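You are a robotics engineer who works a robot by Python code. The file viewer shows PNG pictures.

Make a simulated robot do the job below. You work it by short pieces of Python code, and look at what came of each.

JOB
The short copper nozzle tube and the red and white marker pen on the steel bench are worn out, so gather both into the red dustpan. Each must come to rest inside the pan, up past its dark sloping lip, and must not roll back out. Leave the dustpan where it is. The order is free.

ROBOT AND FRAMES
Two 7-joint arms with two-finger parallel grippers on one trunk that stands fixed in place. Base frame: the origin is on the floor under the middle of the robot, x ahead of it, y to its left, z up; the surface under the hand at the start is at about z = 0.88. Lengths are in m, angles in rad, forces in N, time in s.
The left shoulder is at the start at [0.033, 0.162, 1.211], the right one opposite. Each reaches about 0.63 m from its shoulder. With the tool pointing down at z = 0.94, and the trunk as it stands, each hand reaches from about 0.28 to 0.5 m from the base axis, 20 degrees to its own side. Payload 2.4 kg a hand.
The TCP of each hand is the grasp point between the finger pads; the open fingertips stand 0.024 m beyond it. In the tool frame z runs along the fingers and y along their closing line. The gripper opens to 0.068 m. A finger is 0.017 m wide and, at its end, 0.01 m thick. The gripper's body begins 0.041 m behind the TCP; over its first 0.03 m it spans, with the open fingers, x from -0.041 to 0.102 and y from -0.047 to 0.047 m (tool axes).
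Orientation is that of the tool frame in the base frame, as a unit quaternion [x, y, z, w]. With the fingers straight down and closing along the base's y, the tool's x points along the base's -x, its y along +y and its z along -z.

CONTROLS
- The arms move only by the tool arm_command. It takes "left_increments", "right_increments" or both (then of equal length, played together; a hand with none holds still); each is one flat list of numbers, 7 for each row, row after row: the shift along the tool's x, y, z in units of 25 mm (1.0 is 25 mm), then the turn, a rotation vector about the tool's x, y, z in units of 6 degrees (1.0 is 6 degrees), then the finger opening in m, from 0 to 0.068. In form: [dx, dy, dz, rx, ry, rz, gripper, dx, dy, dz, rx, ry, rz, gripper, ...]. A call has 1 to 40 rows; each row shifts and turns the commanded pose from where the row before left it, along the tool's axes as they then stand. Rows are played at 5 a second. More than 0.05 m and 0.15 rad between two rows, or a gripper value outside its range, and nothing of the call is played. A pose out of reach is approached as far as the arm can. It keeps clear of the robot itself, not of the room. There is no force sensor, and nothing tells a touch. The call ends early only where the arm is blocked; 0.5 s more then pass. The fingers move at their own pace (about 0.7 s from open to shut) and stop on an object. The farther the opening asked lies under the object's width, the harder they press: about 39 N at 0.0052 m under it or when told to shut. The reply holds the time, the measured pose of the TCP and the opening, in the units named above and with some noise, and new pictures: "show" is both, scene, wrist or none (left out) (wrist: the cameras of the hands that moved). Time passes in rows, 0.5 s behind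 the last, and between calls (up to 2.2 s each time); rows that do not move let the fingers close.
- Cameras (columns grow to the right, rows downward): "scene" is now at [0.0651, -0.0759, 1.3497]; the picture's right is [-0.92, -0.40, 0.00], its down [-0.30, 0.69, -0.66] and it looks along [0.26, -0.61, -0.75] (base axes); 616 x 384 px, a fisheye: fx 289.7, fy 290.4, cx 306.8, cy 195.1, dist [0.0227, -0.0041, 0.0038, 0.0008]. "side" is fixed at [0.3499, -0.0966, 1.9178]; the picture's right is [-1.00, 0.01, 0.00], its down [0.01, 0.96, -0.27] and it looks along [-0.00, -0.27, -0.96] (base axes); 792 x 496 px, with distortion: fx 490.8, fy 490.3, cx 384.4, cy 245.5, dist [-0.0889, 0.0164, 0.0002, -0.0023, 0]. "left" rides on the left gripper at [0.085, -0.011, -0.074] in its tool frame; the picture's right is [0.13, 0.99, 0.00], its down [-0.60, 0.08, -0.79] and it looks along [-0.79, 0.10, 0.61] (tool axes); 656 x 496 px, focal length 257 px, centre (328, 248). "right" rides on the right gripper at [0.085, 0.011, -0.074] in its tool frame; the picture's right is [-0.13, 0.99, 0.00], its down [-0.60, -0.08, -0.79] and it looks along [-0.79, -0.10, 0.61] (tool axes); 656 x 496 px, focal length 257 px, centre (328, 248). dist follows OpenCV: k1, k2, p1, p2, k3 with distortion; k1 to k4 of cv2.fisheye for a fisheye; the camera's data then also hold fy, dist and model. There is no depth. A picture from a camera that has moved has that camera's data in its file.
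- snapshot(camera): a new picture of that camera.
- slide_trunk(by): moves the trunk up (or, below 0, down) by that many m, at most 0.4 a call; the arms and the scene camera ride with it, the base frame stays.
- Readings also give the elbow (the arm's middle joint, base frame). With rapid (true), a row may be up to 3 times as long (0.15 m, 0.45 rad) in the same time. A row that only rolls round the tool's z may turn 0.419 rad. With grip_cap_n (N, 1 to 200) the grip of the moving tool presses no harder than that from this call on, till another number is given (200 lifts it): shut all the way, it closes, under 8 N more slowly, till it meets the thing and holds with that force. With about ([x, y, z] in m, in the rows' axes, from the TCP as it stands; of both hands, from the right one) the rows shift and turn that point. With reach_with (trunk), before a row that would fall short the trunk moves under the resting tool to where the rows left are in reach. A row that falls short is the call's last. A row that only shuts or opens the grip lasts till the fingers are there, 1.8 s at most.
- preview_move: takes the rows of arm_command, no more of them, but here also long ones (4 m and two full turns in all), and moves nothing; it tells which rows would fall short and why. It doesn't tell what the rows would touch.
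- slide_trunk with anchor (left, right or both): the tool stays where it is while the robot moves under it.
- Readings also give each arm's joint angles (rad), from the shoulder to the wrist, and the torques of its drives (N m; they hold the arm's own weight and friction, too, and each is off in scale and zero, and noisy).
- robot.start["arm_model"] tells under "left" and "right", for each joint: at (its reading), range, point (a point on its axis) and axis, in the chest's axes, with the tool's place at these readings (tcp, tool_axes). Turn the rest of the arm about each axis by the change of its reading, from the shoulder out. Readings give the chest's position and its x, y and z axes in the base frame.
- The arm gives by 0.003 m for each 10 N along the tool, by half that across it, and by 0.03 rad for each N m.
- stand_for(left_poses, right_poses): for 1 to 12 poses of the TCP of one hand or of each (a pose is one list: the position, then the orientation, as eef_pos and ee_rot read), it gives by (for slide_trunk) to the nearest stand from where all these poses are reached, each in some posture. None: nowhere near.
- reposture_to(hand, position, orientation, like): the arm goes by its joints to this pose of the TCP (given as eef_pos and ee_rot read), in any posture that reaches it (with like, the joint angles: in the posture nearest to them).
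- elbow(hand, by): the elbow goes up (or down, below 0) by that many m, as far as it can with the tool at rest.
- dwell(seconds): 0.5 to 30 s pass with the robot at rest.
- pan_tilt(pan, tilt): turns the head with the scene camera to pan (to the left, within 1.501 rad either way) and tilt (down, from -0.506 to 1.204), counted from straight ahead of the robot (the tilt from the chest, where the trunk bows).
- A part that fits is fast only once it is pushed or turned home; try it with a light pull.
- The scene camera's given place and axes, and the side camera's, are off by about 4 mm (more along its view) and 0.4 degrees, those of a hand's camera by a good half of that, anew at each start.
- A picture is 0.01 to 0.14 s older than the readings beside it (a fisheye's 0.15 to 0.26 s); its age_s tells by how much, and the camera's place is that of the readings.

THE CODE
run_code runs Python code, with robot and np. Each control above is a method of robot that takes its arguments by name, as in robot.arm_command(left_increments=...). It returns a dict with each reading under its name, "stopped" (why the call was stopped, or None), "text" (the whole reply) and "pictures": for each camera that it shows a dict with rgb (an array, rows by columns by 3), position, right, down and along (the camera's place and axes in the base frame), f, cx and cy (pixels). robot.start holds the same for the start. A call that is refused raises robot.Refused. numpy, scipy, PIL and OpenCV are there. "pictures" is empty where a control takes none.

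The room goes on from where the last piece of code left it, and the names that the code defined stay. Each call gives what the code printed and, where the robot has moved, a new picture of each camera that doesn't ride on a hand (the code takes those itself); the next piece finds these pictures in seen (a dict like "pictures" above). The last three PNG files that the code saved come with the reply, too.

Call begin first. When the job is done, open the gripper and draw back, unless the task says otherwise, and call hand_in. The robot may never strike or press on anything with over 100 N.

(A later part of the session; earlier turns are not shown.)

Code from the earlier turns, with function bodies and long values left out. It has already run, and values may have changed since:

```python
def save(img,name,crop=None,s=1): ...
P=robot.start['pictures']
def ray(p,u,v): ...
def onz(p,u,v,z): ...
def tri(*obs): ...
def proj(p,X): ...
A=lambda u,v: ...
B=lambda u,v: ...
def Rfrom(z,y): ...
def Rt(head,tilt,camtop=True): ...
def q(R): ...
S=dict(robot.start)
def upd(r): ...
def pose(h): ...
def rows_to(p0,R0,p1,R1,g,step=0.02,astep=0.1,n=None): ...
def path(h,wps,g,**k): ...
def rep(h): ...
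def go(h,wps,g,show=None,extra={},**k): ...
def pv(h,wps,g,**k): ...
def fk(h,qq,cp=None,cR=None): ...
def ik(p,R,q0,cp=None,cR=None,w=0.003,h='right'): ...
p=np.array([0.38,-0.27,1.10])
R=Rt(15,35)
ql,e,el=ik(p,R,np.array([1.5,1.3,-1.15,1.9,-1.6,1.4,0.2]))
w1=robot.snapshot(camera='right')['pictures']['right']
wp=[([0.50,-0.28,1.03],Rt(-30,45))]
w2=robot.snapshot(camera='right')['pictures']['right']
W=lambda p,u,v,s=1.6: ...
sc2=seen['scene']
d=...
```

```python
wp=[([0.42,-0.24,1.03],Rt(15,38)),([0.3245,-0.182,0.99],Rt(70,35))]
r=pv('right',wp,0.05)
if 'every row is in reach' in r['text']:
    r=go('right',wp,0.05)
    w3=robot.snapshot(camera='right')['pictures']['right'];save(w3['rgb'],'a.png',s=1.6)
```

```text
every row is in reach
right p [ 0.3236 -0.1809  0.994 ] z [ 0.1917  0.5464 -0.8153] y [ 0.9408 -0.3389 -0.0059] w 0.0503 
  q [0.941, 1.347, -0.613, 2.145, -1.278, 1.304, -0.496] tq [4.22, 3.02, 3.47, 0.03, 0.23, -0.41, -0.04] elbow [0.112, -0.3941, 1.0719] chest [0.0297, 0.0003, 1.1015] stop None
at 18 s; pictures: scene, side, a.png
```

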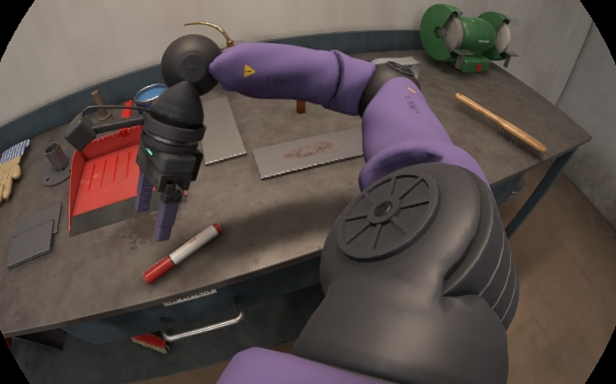

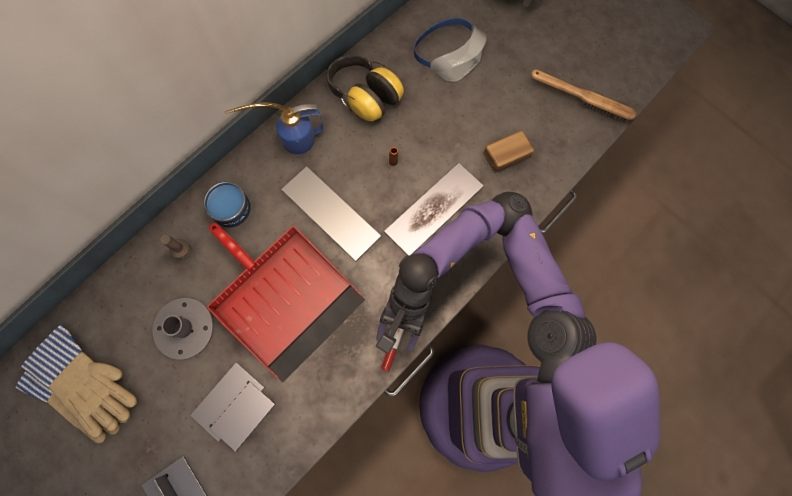

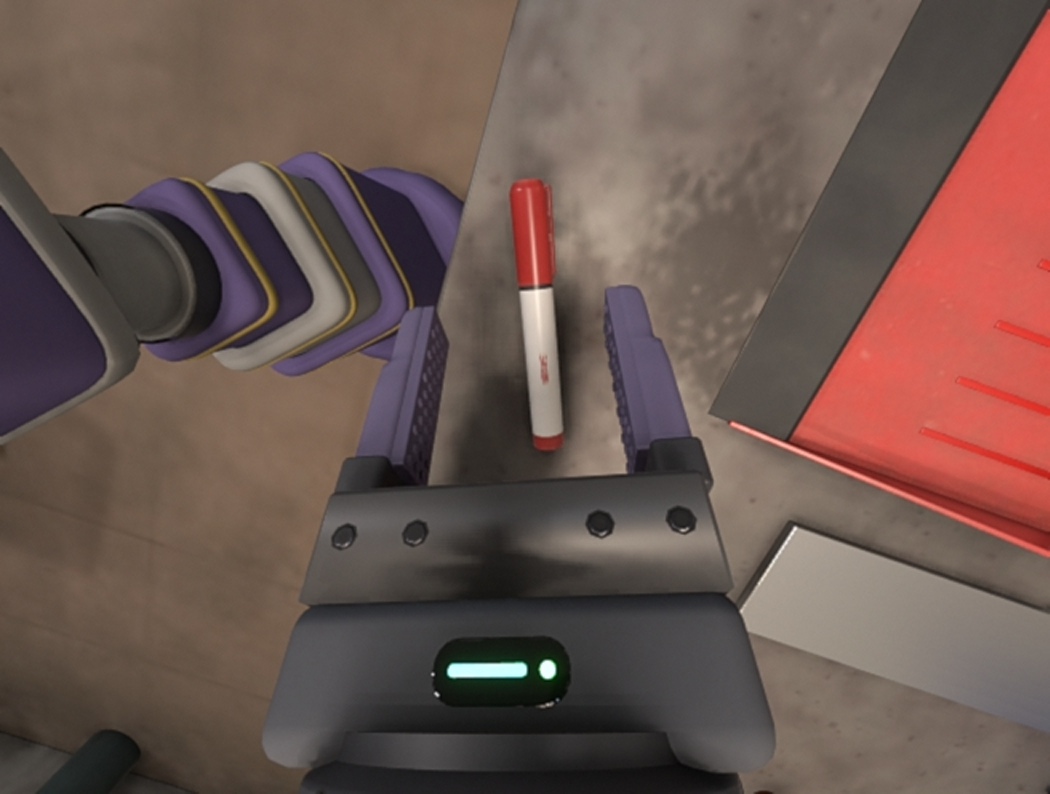

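```python
d={'lip R':[W(w1,542,294),W(w3,709,412),(P['right'],377,122)],
'lip top R':[W(w1,590,258),W(w2,646,446),W(w3,790,441)],
'rib1 front':[W(w1,641,165),W(w2,618,342),W(w3,921,430)],
'rib2 front':[W(w1,618,127),W(w2,569,334),W(w3,957,380)],
'rib3 front':[W(w1,593,86),W(w2,521,326),W(w3,995,324)],
'tail':[W(w1,496,398),W(w3,547,443),(P['right'],403,42)],
'cap':[W(w1,348,317),W(w3,528,182),(P['right'],514,73)],
'band':[W(w3,536,288),(P['right'],476,63),A(745,868),B(411,728)],
}
for k,o in d.items(): print(k,*tri(*o))
for z in(0.888,0.892):
    print(z,onz(*W(w3,547,447),z),onz(*W(w3,528,181),z), np.linalg.norm(onz(*W(w3,521,300),z)-onz(*W(w3,554,298),z)))
save(w3['rgb'],'a.png',(270,90,410,300),5)
save(P['right']['rgb'],'b.png',(360,10,540,140),5)
```

```text
lip R [ 0.3874 -0.2684  0.8798] [0.0012, 0.0022, 0.0033]
lip top R [ 0.4186 -0.2981  0.8835] [0.001, 0.0009, 0.0004]
rib1 front [ 0.4827 -0.3203  0.8816] [0.0006, 0.0009, 0.0006]
rib2 front [ 0.5036 -0.2992  0.8817] [0.001, 0.0016, 0.0007]
rib3 front [ 0.5248 -0.2778  0.881 ] [0.001, 0.0017, 0.0007]
tail [ 0.3002 -0.2446  0.8907] [0.0004, 0.003, 0.0031]
cap [ 0.3461 -0.1207  0.8942] [0.0012, 0.0005, 0.0007]
band [ 0.3311 -0.1637  0.8927] [0.0021, 0.0011, 0.0012, 0.0009]
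0.888 [ 0.2965 -0.2456  0.888 ] [ 0.3464 -0.1185  0.888 ] 0.016844203146394853
0.892 [ 0.2974 -0.244   0.892 ] [ 0.3463 -0.1193  0.892 ] 0.016529798981273148
at 18 s; pictures: a.png, b.png
```

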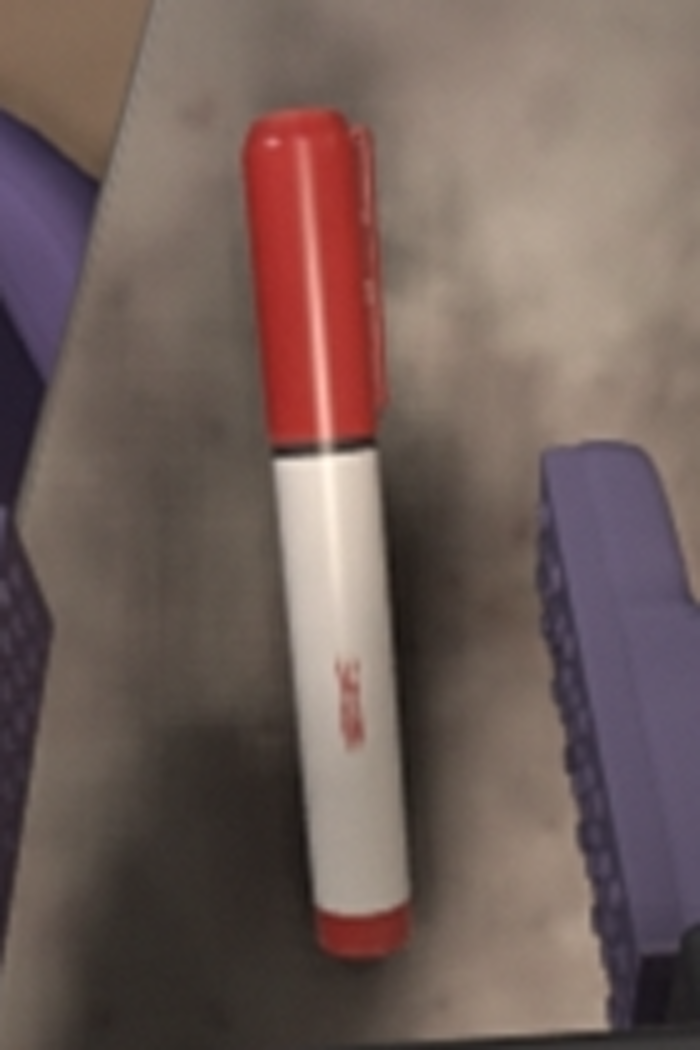

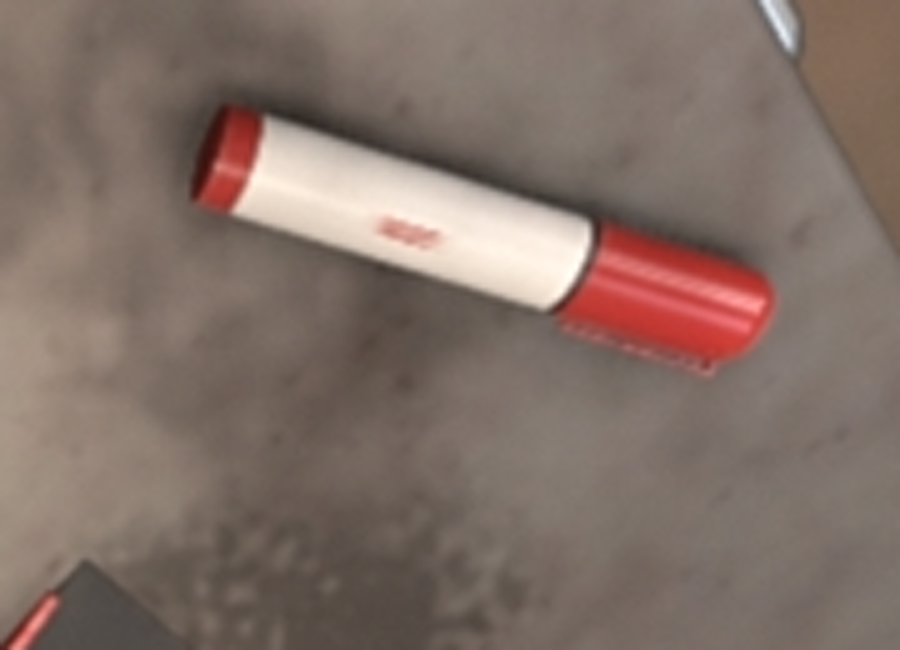

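```python
hd=68.8;dm=np.array([np.cos(np.radians(hd)),np.sin(np.radians(hd)),0])
Rm=Rt(hd,35);pm=np.array([0.3222,-0.182,0.9065])-0.015*dm
r=go('right',[(pm+[0,0,0.024],Rm)],0.045,step=0.012)
w4=robot.snapshot(camera='right')['pictures']['right'];save(w4['rgb'],'a.png',s=1.6);print(pm)
```

```text
right p [ 0.3162 -0.197   0.9276] z [ 0.2071  0.5299 -0.8224] y [ 0.9314 -0.3641 -0.0001] w 0.0448 
  q [0.714, 1.464, -0.703, 2.159, -1.351, 1.031, -0.644] tq [4.22, 4.23, 3.54, 0.49, 0.28, -0.3, 0.0] elbow [0.0868, -0.3962, 1.0762] chest [0.0296, 0.0002, 1.1015] stop None
[ 0.3168 -0.196   0.9065]
at 20 s; pictures: scene, side, a.png
```

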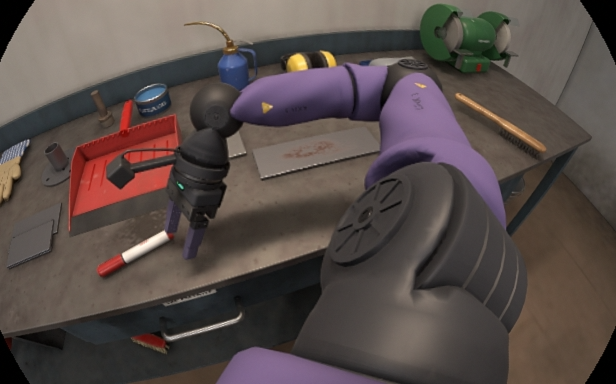

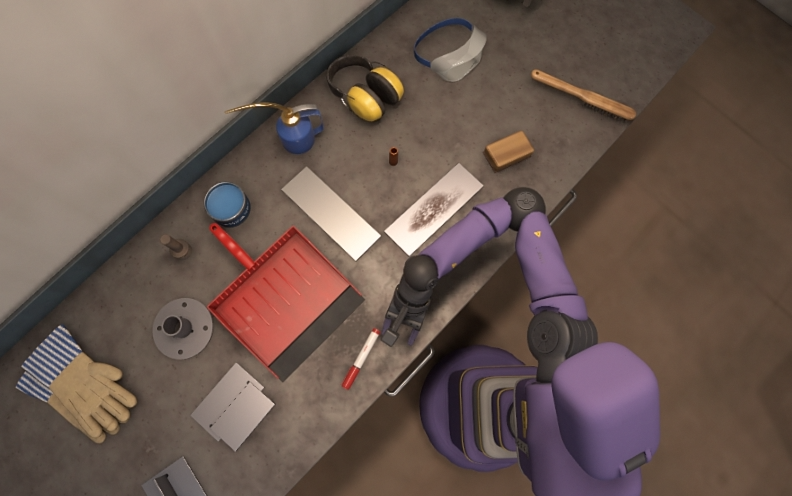

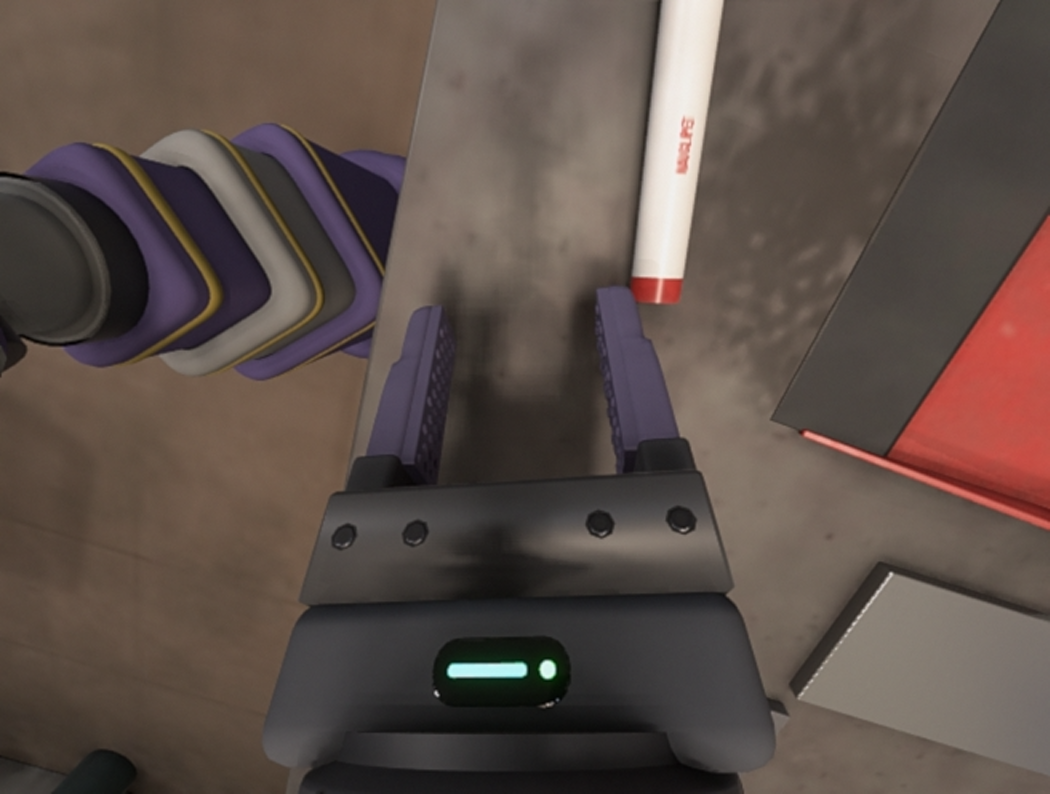

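```python
s_a=seen['side'];c_a=seen['scene']
p,R=pose('right')
r=go('right',[(p+[0,0,0.06],Rm)],0.045,step=0.012)
upd(robot.dwell(seconds=1.5))
w5=robot.snapshot(camera='right')['pictures']['right'];save(w5['rgb'],'a.png',s=1.6)
s_b=robot.snapshot(camera='side')['pictures']['side']
save(np.hstack([s_a['rgb'][280:420,300:450],s_b['rgb'][280:420,300:450]]),'b.png',s=4)
```

```text
right p [ 0.3161 -0.1977  0.9891] z [ 0.2061  0.534  -0.82  ] y [ 0.932  -0.3625 -0.0018] w 0.0448 
  q [0.862, 1.456, -0.586, 2.157, -1.23, 1.234, -0.56] tq [3.75, 2.95, 3.33, -0.34, 0.23, -0.48, -0.08] elbow [0.09, -0.3961, 1.084] chest [0.0296, 0.0002, 1.1015] stop None
at 23 s; pictures: scene, side, a.png, b.png
```

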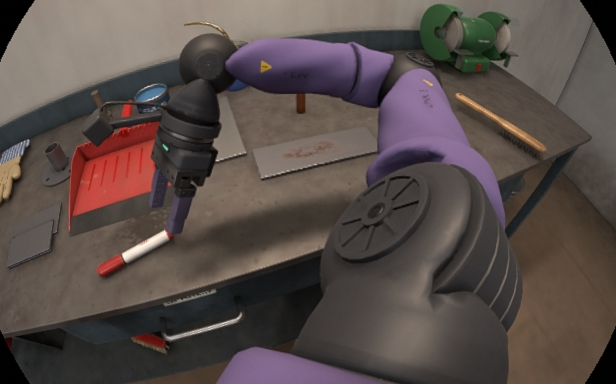

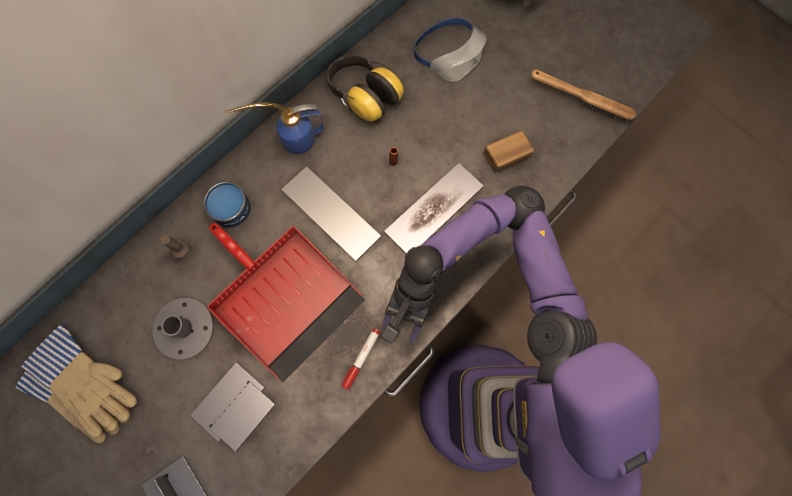

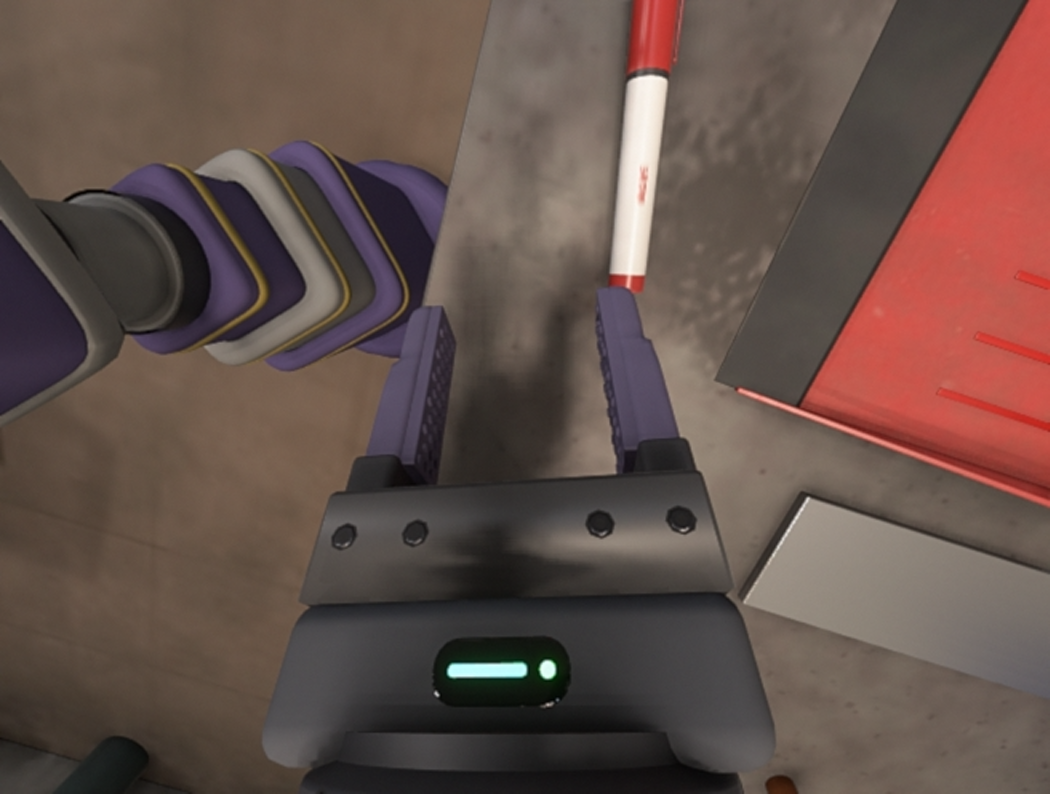

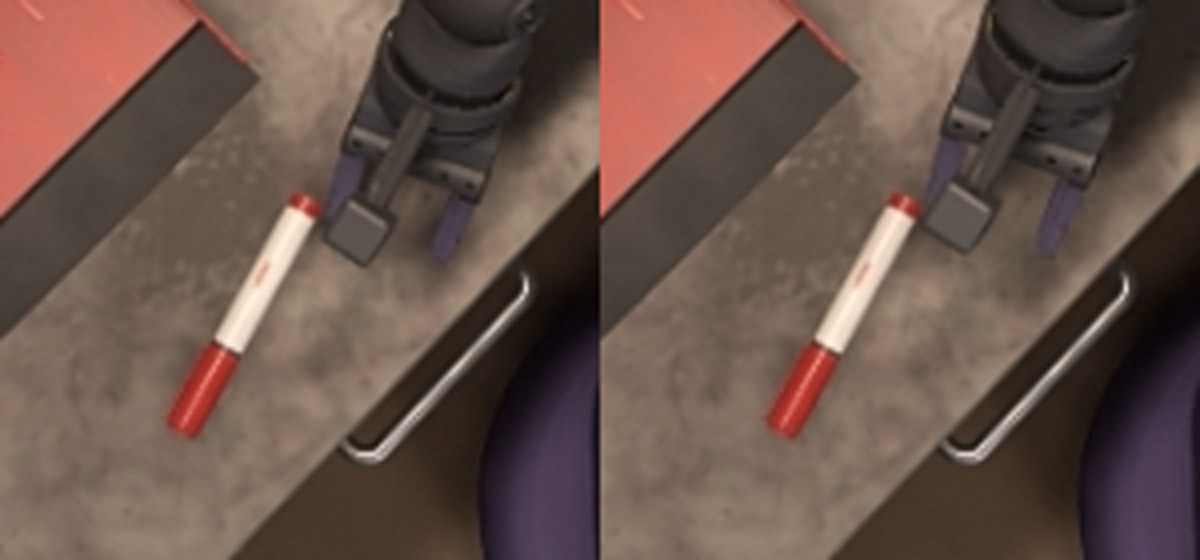

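```python
t1=onz(*W(w5,627,290),0.889);t1b=onz(*W(w4,656,300),0.889);b1=onz(*W(w5,648,73),0.895)
ts=onz(s_b,300+(908-600)/4-.5,280+198/4-.5,0.889);cs=onz(s_b,300+(780-600)/4-.5,280+437/4-.5,0.889)
print(t1,t1b,b1,ts,cs)
print(tri(W(w5,642,186),W(w4,685,145),(s_b,300+(864-600)/4-.5,280+274/4-.5)),tri(W(w5,642,186),W(w4,685,145)))
hd=np.degrees(np.arctan2(*(cs-ts)[[1,0]]));print(hd,np.degrees(np.arctan2(*(b1-t1)[[1,0]])))
hd=59.5;dm=np.array([np.cos(np.radians(hd)),np.sin(np.radians(hd)),0])
cm=(t1+t1b)/2+0.0675*dm;print(cm)
Rm=Rt(hd,35);pm=np.r_[cm[:2],0.9065]-0.015*dm
r=pv('right',[(pm+[0,0,0.07],Rm),(pm,Rm)],0.05)
if 'every row is in reach' in r['text']:
    r=go('right',[(pm+[0,0,0.07],Rm)],0.05,step=0.015)
    w6=robot.snapshot(camera='right')['pictures']['right'];save(w6['rgb'],'a.png',s=1.6)
```

```text
[ 0.3619 -0.2014  0.889 ] [ 0.3613 -0.2024  0.889 ] [ 0.4028 -0.1254  0.895 ] [ 0.3647 -0.2023  0.889 ] [ 0.4308 -0.0823  0.889 ]
(array([ 0.3872, -0.1628,  0.8877]), [0.001, 0.0005, 0.0011]) (array([ 0.3839, -0.1632,  0.8979]), [0.0001, 0.0001])
61.187446201823 61.71064191947432
[ 0.3959 -0.1438  0.889 ]
every row is in reach
right p [ 0.3886 -0.1585  0.9784] z [ 0.2914  0.4938 -0.8193] y [ 0.8614 -0.508   0.0002] w 0.0498 
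  q [1.082, 1.059, -0.745, 1.955, -1.566, 1.349, -0.279] tq [6.0, 1.7, 3.53, 0.59, 0.07, -0.49, -0.01] elbow [0.1647, -0.3604, 1.0391] chest [0.0319, 0.0006, 1.0993] stop None
at 24 s; pictures: scene, side, a.png
```

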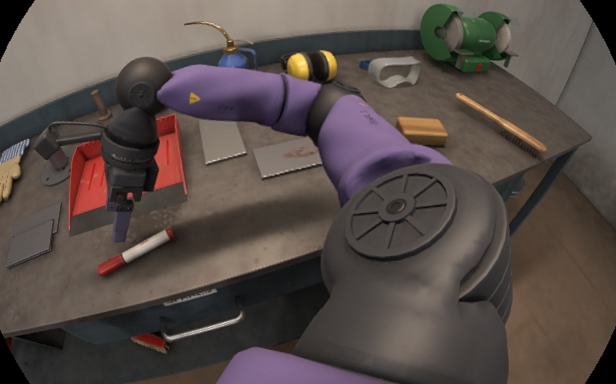

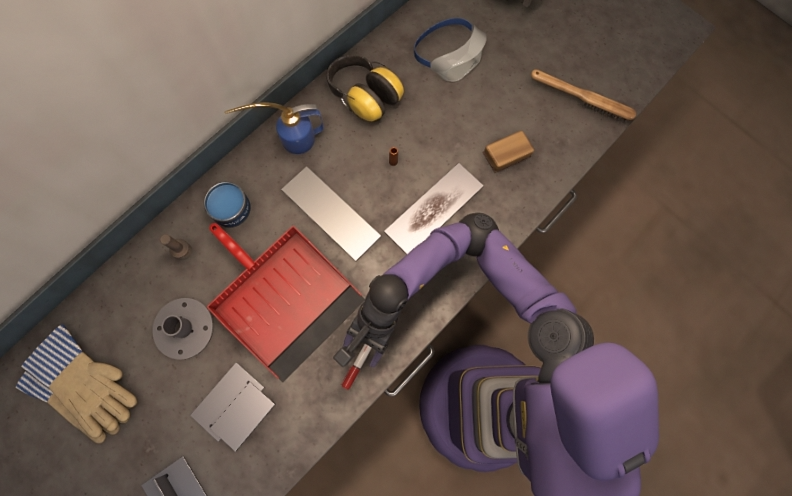

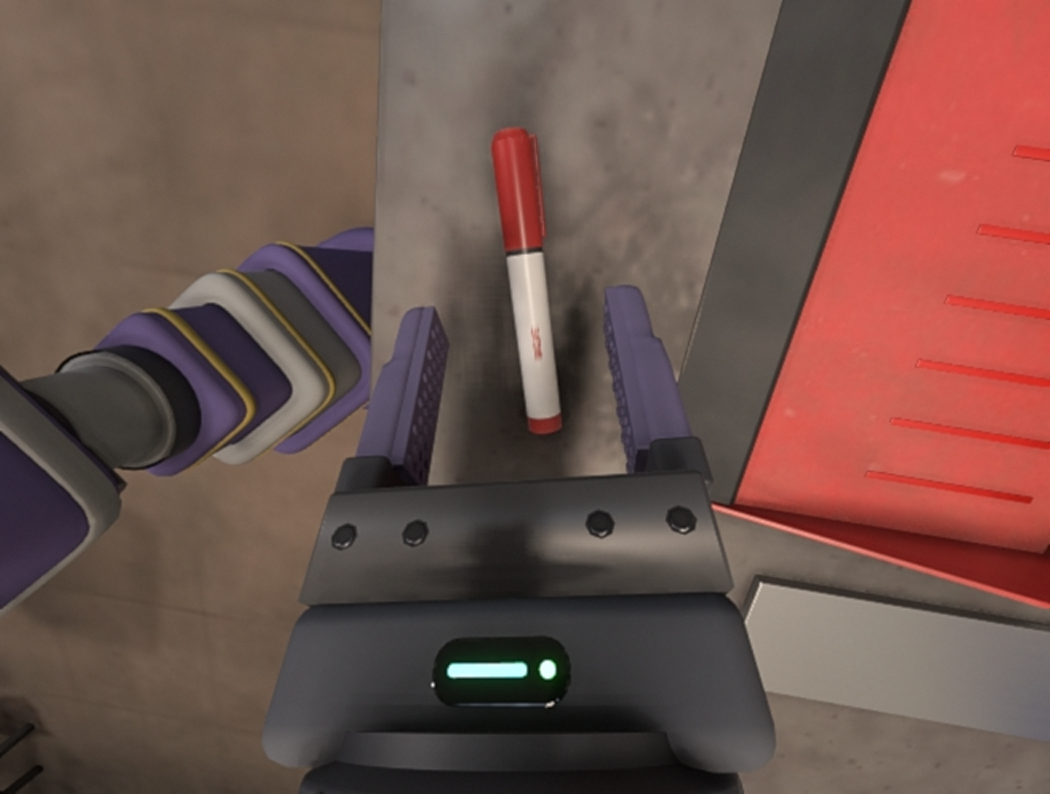

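```python
t1=onz(*W(w6,545,430),0.889);c1=onz(*W(w6,510,129),0.889);print(t1,c1)
hd=np.degrees(np.arctan2(*(c1-t1)[[1,0]]));print(hd)
dm=np.array([np.cos(np.radians(hd)),np.sin(np.radians(hd)),0]);cm=(t1+c1)/2
Rm=Rt(hd,35);pm=np.r_[cm[:2],0.9065]-0.015*dm;print(pm)
r=go('right',[(pm+[0,0,0.024],Rm)],0.05,step=0.008)
w7=robot.snapshot(camera='right')['pictures']['right'];save(w7['rgb'],'a.png',s=1.6)
```

```text
[ 0.36   -0.2044  0.889 ] [ 0.4277 -0.085   0.889 ]
60.4422086829868
[ 0.3865 -0.1578  0.9065]
right p [ 0.3862 -0.1546  0.9311] z [ 0.2879  0.4966 -0.8188] y [ 0.8659 -0.5002  0.0012] w 0.0498 
  q [0.944, 1.075, -0.785, 1.969, -1.641, 1.213, -0.332] tq [5.85, 2.72, 3.61, 1.05, 0.14, -0.41, -0.01] elbow [0.1546, -0.365, 1.0249] chest [0.0318, 0.0005, 1.0993] stop None
at 26 s; pictures: scene, side, a.png
```

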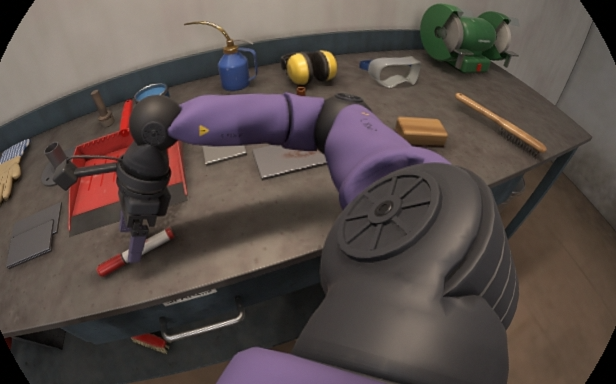

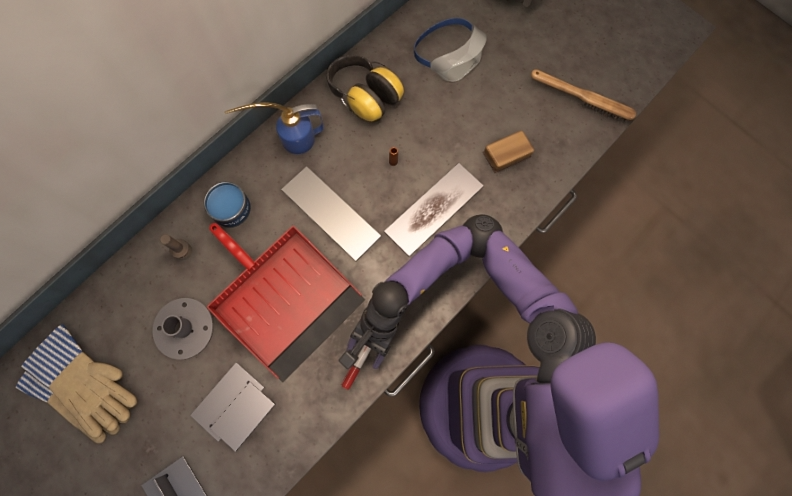

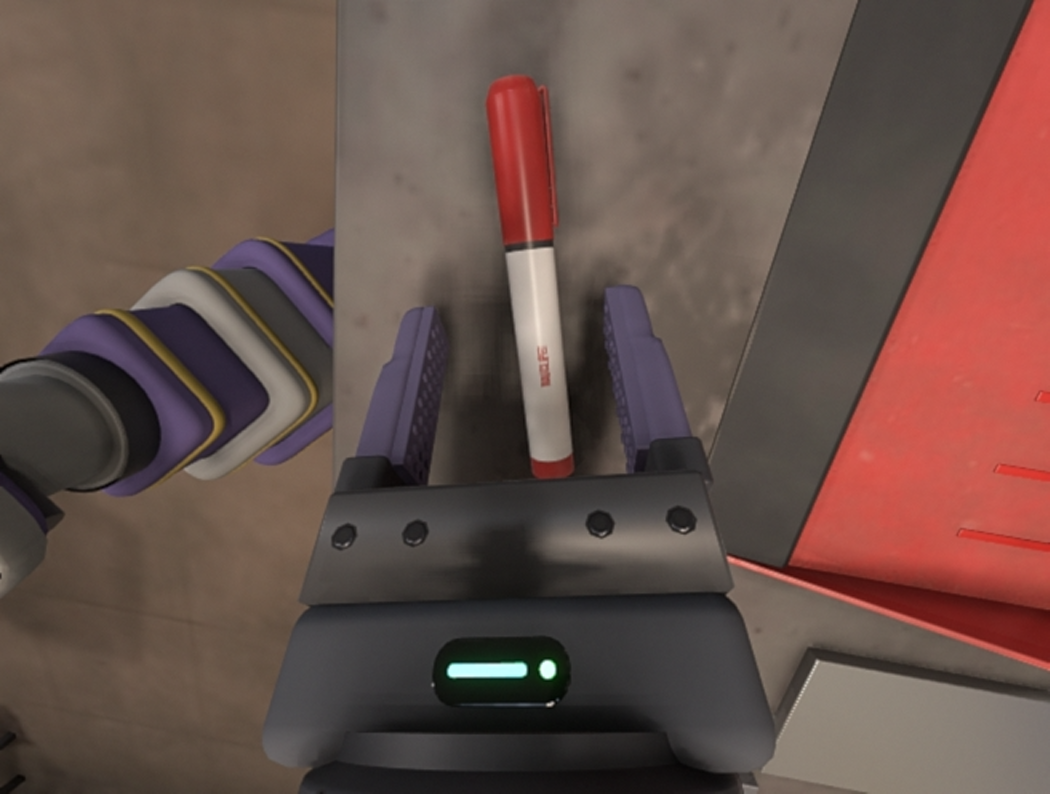

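```python
print('label',tri(W(w6,537,343),W(w7,544,366),W(w5,642,186),W(w4,685,145)))
print('band',tri(W(w6,525,252),W(w7,530,245),W(w5,648,73)))
print('cap end',tri(W(w6,510,129),W(w7,511,76)))
p,R=pose('right')
for y in(-.025,.025):
    for x in(-.0085,.0085): print(x,y,proj(w7,p+R@[x,y,.024])*1.6)
t1=onz(*W(w7,552,474),0.889);c1=onz(*W(w7,511,78),0.889);print(t1,c1,R.T@((t1+c1)/2-p))
def go(h,wps,g,settle=2,extra={},**k):
    kw={h+'_increments':path(h,wps,g,**k)+[0,0,0,0,0,0,g]*settle}
    r=upd(robot.arm_command(**kw,**extra));rep(h);return r
def snap(name='a.png',s=1.6):
    w=robot.snapshot(camera='right')['pictures']['right'];save(w['rgb'],name,s=s);return w
upd(robot.dwell(seconds=0.5));rep('right')
r=go('right',[(pm+[0,0,0.005],Rm)],0.05,step=0.005)
w8=snap()
```

```text
label (array([ 0.385 , -0.1633,  0.8946]), [0.0014, 0.001, 0.0005, 0.0003])
band (array([ 0.4044, -0.1264,  0.8926]), [0.002, 0.0015, 0.0018])
cap end (array([ 0.4248, -0.0956,  0.9262]), [0.0, 0.0])
-0.0085 -0.025 [[452.8533 340.1881]]
0.0085 -0.025 [[437.8692 299.84  ]]
-0.0085 0.025 [[604.6239 326.1718]]
0.0085 0.025 [[606.1028 282.4948]]
[ 0.3615 -0.2027  0.889 ] [ 0.4295 -0.0825  0.889 ] [-0.0118  0.002   0.0431]
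right p [ 0.3862 -0.1547  0.9313] z [ 0.2879  0.4966 -0.8188] y [ 0.8659 -0.5002  0.0012] w 0.0498 
  q [0.944, 1.075, -0.785, 1.969, -1.641, 1.213, -0.332] tq [6.07, 2.07, 3.62, 0.73, 0.14, -0.41, -0.04] elbow [0.1546, -0.365, 1.0249] chest [0.0317, 0.0005, 1.0993] stop None
right p [ 0.3874 -0.1571  0.9095] z [ 0.2858  0.5033 -0.8155] y [ 0.8721 -0.4893  0.0036] w 0.0498 
  q [0.89, 1.075, -0.799, 1.941, -1.66, 1.154, -0.389] tq [5.6, 2.04, 3.57, 1.05, 0.15, -0.42, 0.0] elbow [0.1506, -0.3671, 1.0187] chest [0.0317, 0.0005, 1.0993] stop None
at 28 s; pictures: scene, side, a.png
```

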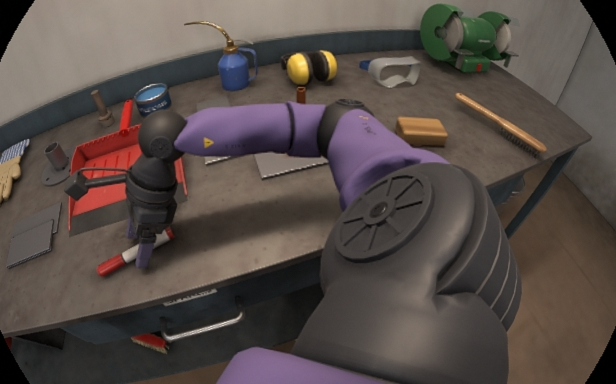

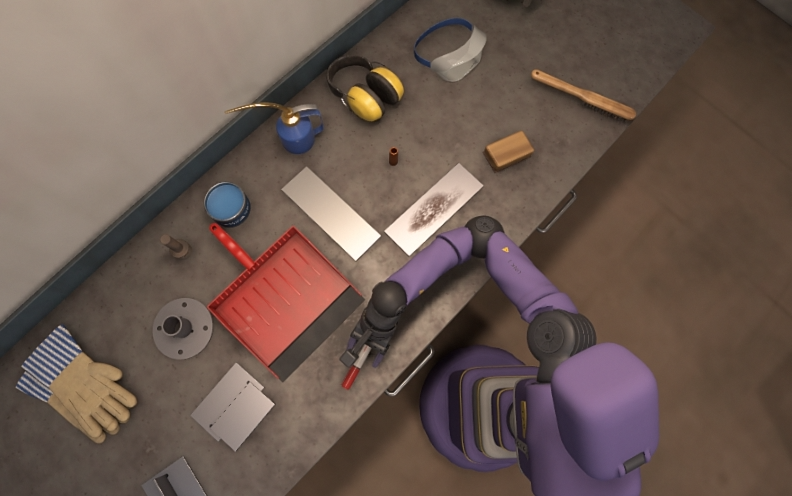

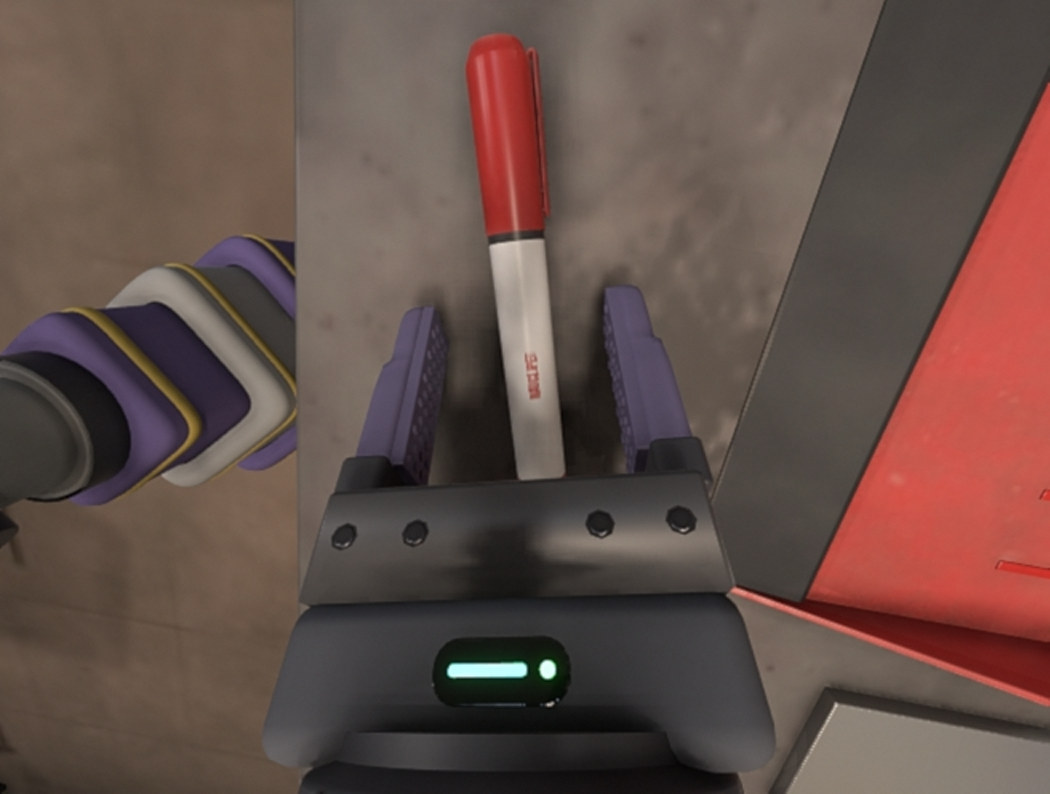

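```python
p,R=pose('right')
r=go('right',[(p+[0,0,-0.004],R)],0.05,step=0.002)
r=upd(robot.arm_command(right_increments=[0,0,0,0,0,0,0.0]*4,grip_cap_n=20));rep('right')
pg,Rg=pose('right')
w9=snap('a.png')
if 0.011<S['right_width']<0.02:
    r=go('right',[(pg+[0,0,0.03],Rg)],0.0,step=0.006)
    w10=snap('b.png')
```

```text
right p [ 0.3861 -0.1586  0.9064] z [ 0.2858  0.5033 -0.8155] y [ 0.8721 -0.4893  0.0036] w 0.0498 
  q [0.878, 1.077, -0.803, 1.939, -1.665, 1.141, -0.394] tq [6.17, 2.13, 3.65, 0.82, 0.2, -0.41, -0.04] elbow [0.15, -0.3628, 1.019] chest [0.0317, 0.0005, 1.0993] stop None
right p [ 0.3864 -0.1586  0.9065] z [ 0.2809  0.5021 -0.8179] y [ 0.8715 -0.4903 -0.0017] w 0.0158 
  q [0.881, 1.072, -0.805, 1.932, -1.662, 1.15, -0.396] tq [5.03, 2.31, 2.85, 0.98, 0.25, -0.18, -0.03] elbow [0.1498, -0.3615, 1.0174] chest [0.0316, 0.0005, 1.0993] stop None
right p [ 0.387  -0.1596  0.9368] z [ 0.2783  0.5029 -0.8183] y [ 0.8719 -0.4896 -0.0043] w 0.0158 
  q [0.962, 1.073, -0.771, 1.948, -1.613, 1.239, -0.358] tq [6.43, 2.36, 3.79, 0.55, 0.24, -0.39, -0.08] elbow [0.1543, -0.3639, 1.0258] chest [0.0318, 0.0005, 1.0993] stop None
at 34 s; pictures: scene, side, a.png, b.png
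```

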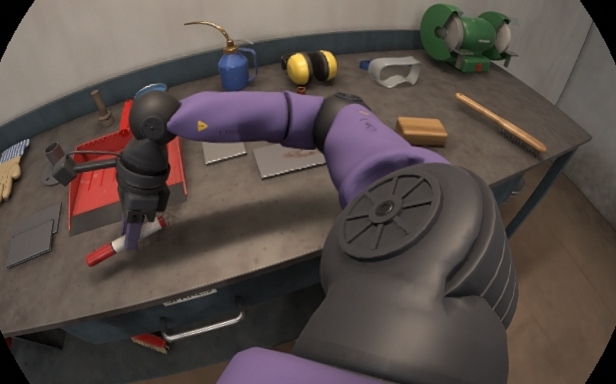

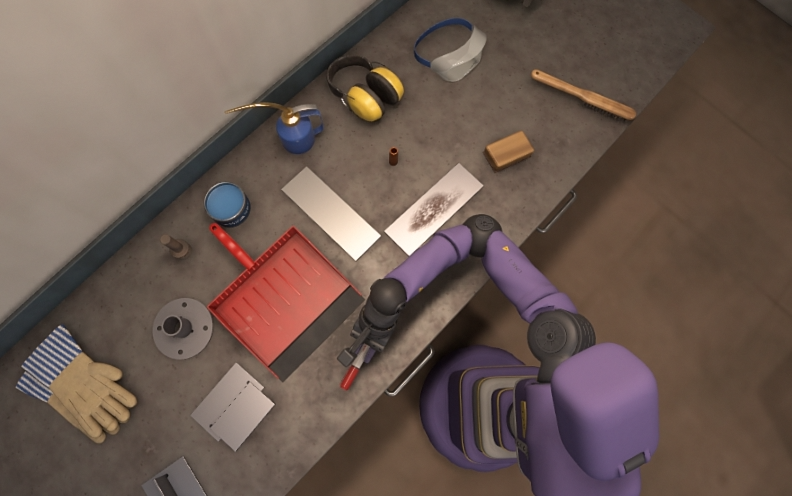

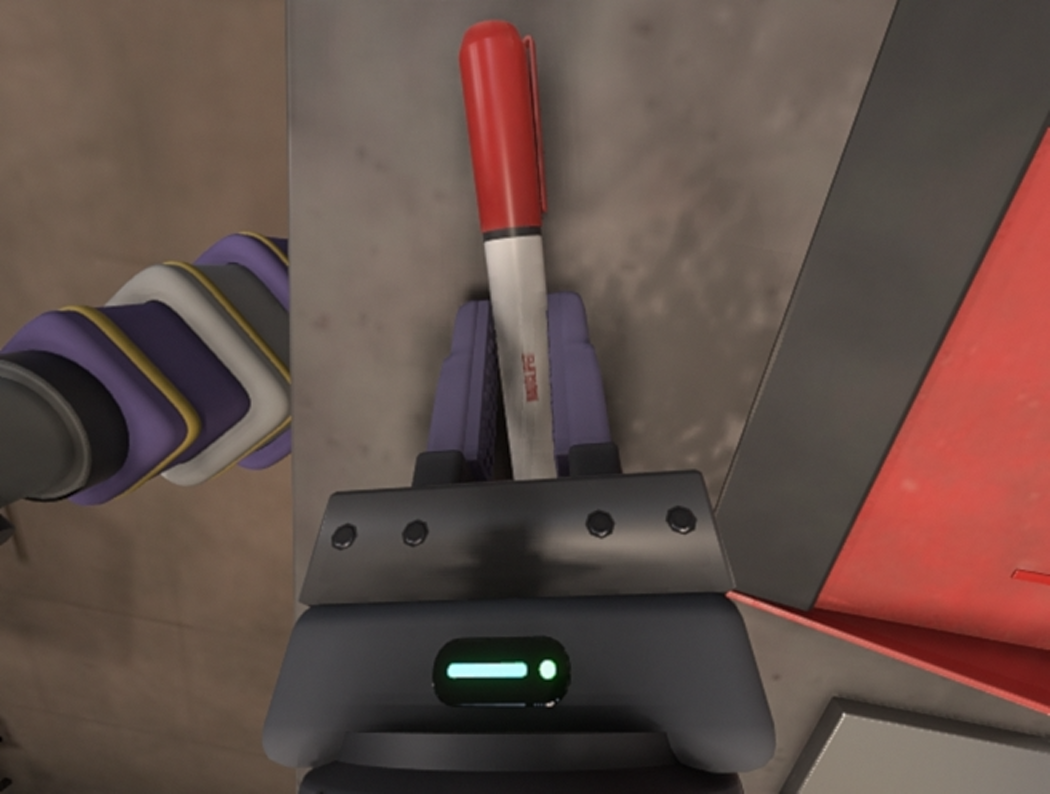

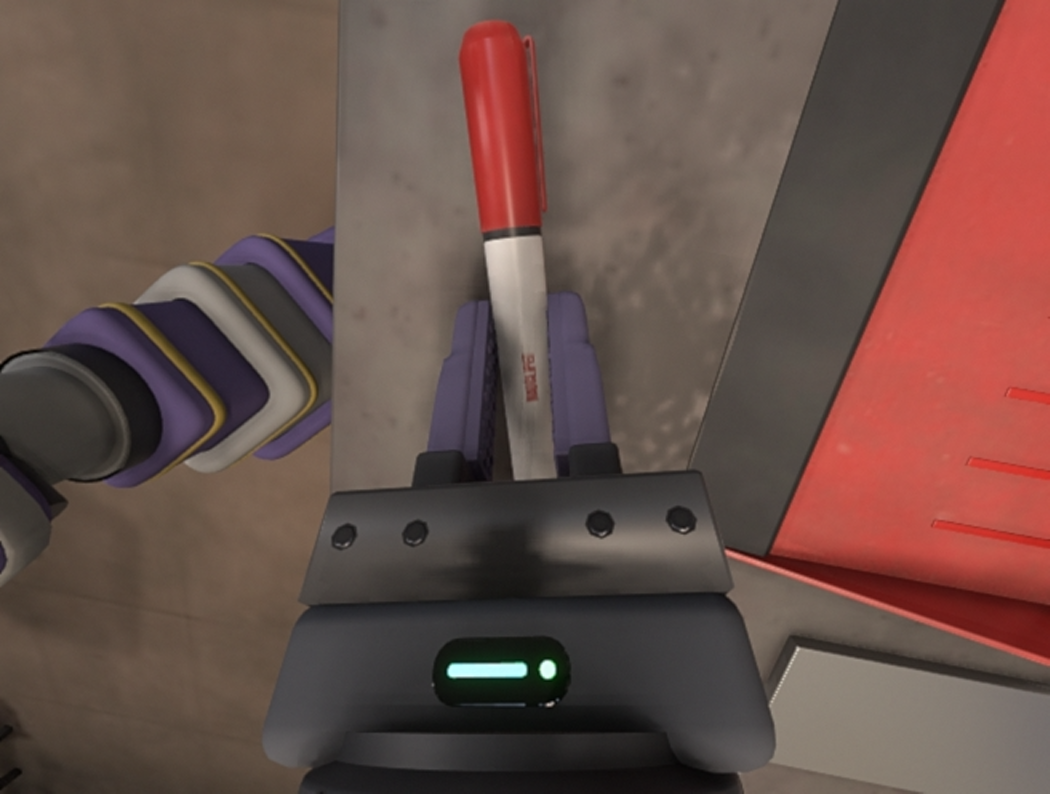

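```python
O=np.array([0.4195,-0.2975,0]);a=np.radians(-45.2);ein=np.array([np.cos(a),np.sin(a),0]);elat=np.array([-np.sin(a),np.cos(a),0])
def pan(i,l,z): return O+i*ein+l*elat+[0,0,z]
def topan(X): X=np.array(X);return np.array([(X-O)@ein,(X-O)@elat,X[2]])
Rp=Rt(-45.2,35)
p,R=pose('right')
wp=[(np.r_[p[:2],0.975],R),(np.array([0.44,-0.22,0.985]),Rt(10,35)),(pan(0.05,0.074,0.97),Rp)]
r=pv('right',wp+[(pan(0.055,0.074,0.92),Rp),(pan(0.07,0.074,0.91),Rp)],0.0)
if 'every row is in reach' in r['text']:
    r=go('right',wp,0.0,step=0.015,astep=0.08)
    w11=snap();print(topan(pose('right')[0]))
```

```text
every row is in reach
right p [ 0.5055 -0.2796  0.9707] z [ 0.4097 -0.4125 -0.8137] y [-0.7108 -0.7034 -0.0013] w 0.0158 
  q [1.351, 0.698, -0.962, 1.368, -2.515, 1.689, 1.194] tq [9.07, 0.59, 3.07, 0.88, -0.4, -0.15, -0.08] elbow [0.2389, -0.2989, 1.0461] chest [0.0312, 0.0013, 1.0984] stop None
[0.0479 0.0736 0.9707]
at 40 s; pictures: scene, side, a.png
```

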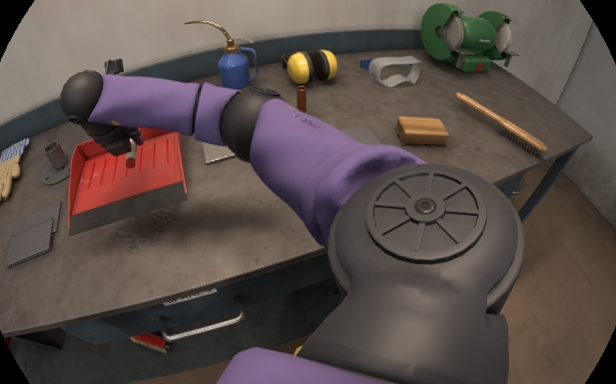

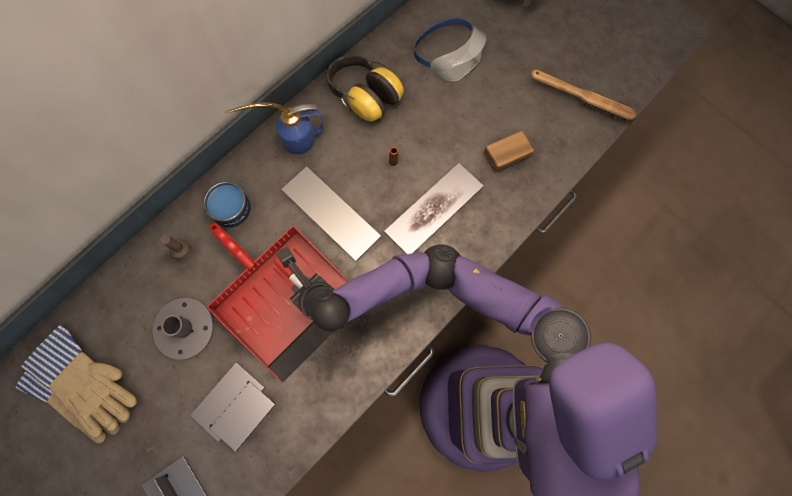

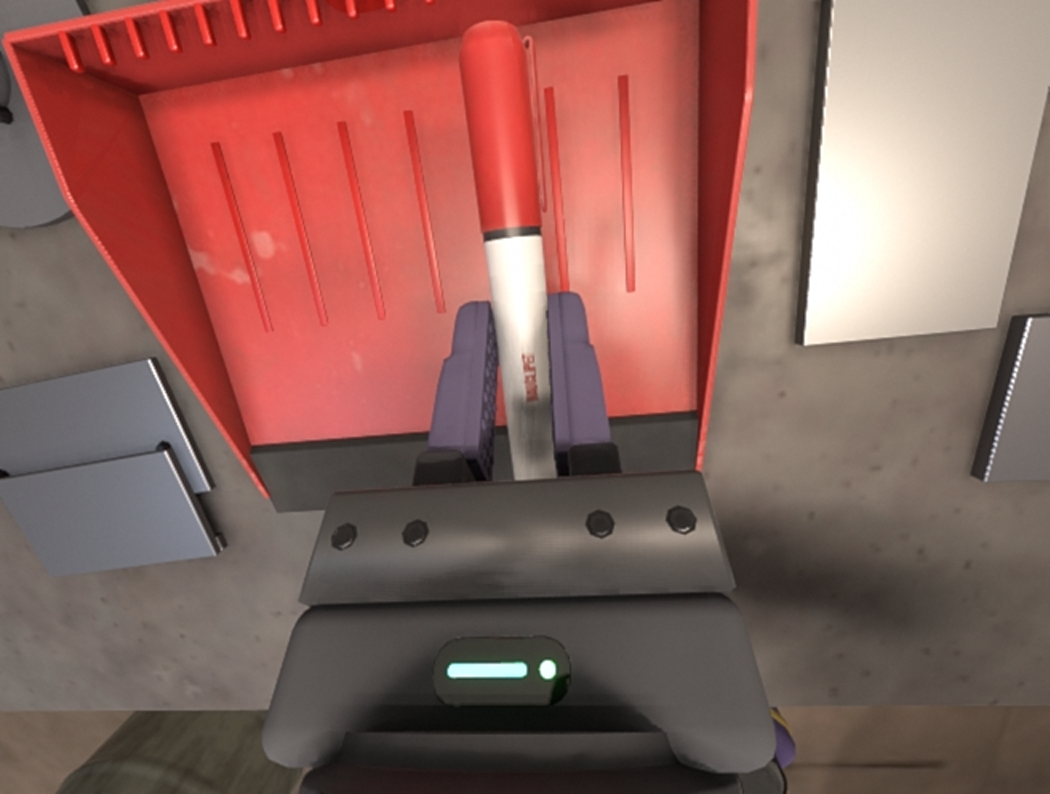

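```python
d={'lip top R':[W(w11,697,411),W(w6,735,503),W(w7,788,565),W(w8,806,599),W(w3,790,441),W(w2,646,446)],
'rib1 front':[W(w11,631,292),W(w6,867,474),W(w7,958,533),W(w8,997,566),W(w3,921,430),W(w2,618,342)],
'rib1 back':[W(w11,623,76),W(w6,1031,499),W(w2,644,198),W(w1,752,77)],
'rib4 front':[W(w11,442,313),W(w6,946,299),W(w2,474,318)],
'floor back R':[W(w6,1040,552),W(w2,703,164),W(w1,808,96)],
'lip R':[W(w3,709,412),W(w4,772,418),W(w5,716,380),W(w1,542,294)]}
for k,o in d.items():
    x,e=tri(*o);print(k,topan(x),e)
for uv in[(140,96),(655,3),(250,447),(697,411)]: print(topan(onz(*W(w11,*uv),0.883)))
print('cap end',topan(pose('right')[0]+pose('right')[1]@(Rg.T@(onz(*W(w9,491,22),0.889)-pg))))
r=go('right',[(pan(0.055,0.074,0.924),Rp)],0.0,step=0.007)
w12=snap();print(topan(pose('right')[0]))
```

```text
lip top R [ 0.0004 -0.0002  0.8851] [0.0016, 0.0013, 0.0009, 0.0017, 0.0012, 0.0006]
rib1 front [0.0604 0.029  0.8841] [0.0022, 0.0018, 0.0007, 0.0019, 0.0017, 0.0009]
rib1 back [0.1446 0.0303 0.8829] [0.0018, 0.002, 0.0014, 0.0011]
rib4 front [0.0599 0.1189 0.8845] [0.0017, 0.0024, 0.0009]
floor back R [ 0.1678 -0.0001  0.8806] [0.0017, 0.0025, 0.0008]
lip R [-0.0447 -0.0024  0.8783] [0.0005, 0.0004, 0.0002, 0.0002]
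[0.1669 0.2401 0.883 ]
[0.1681 0.0185 0.883 ]
[-0.0017  0.2421  0.883 ]
[0.0005 0.0006 0.883 ]
cap end [0.1344 0.0739 0.9538]
right p [ 0.512  -0.2852  0.9238] z [ 0.4045 -0.4025 -0.8212] y [-0.7102 -0.7039 -0.0048] w 0.0158 
  q [1.264, 0.684, -0.984, 1.297, -2.546, 1.56, 1.213] tq [9.08, 0.51, 2.93, 1.15, -0.48, -0.15, -0.03] elbow [0.2358, -0.2949, 1.0321] chest [0.0312, 0.0013, 1.0984] stop None
[0.0565 0.0743 0.9238]
at 42 s; pictures: scene, side, a.png
```

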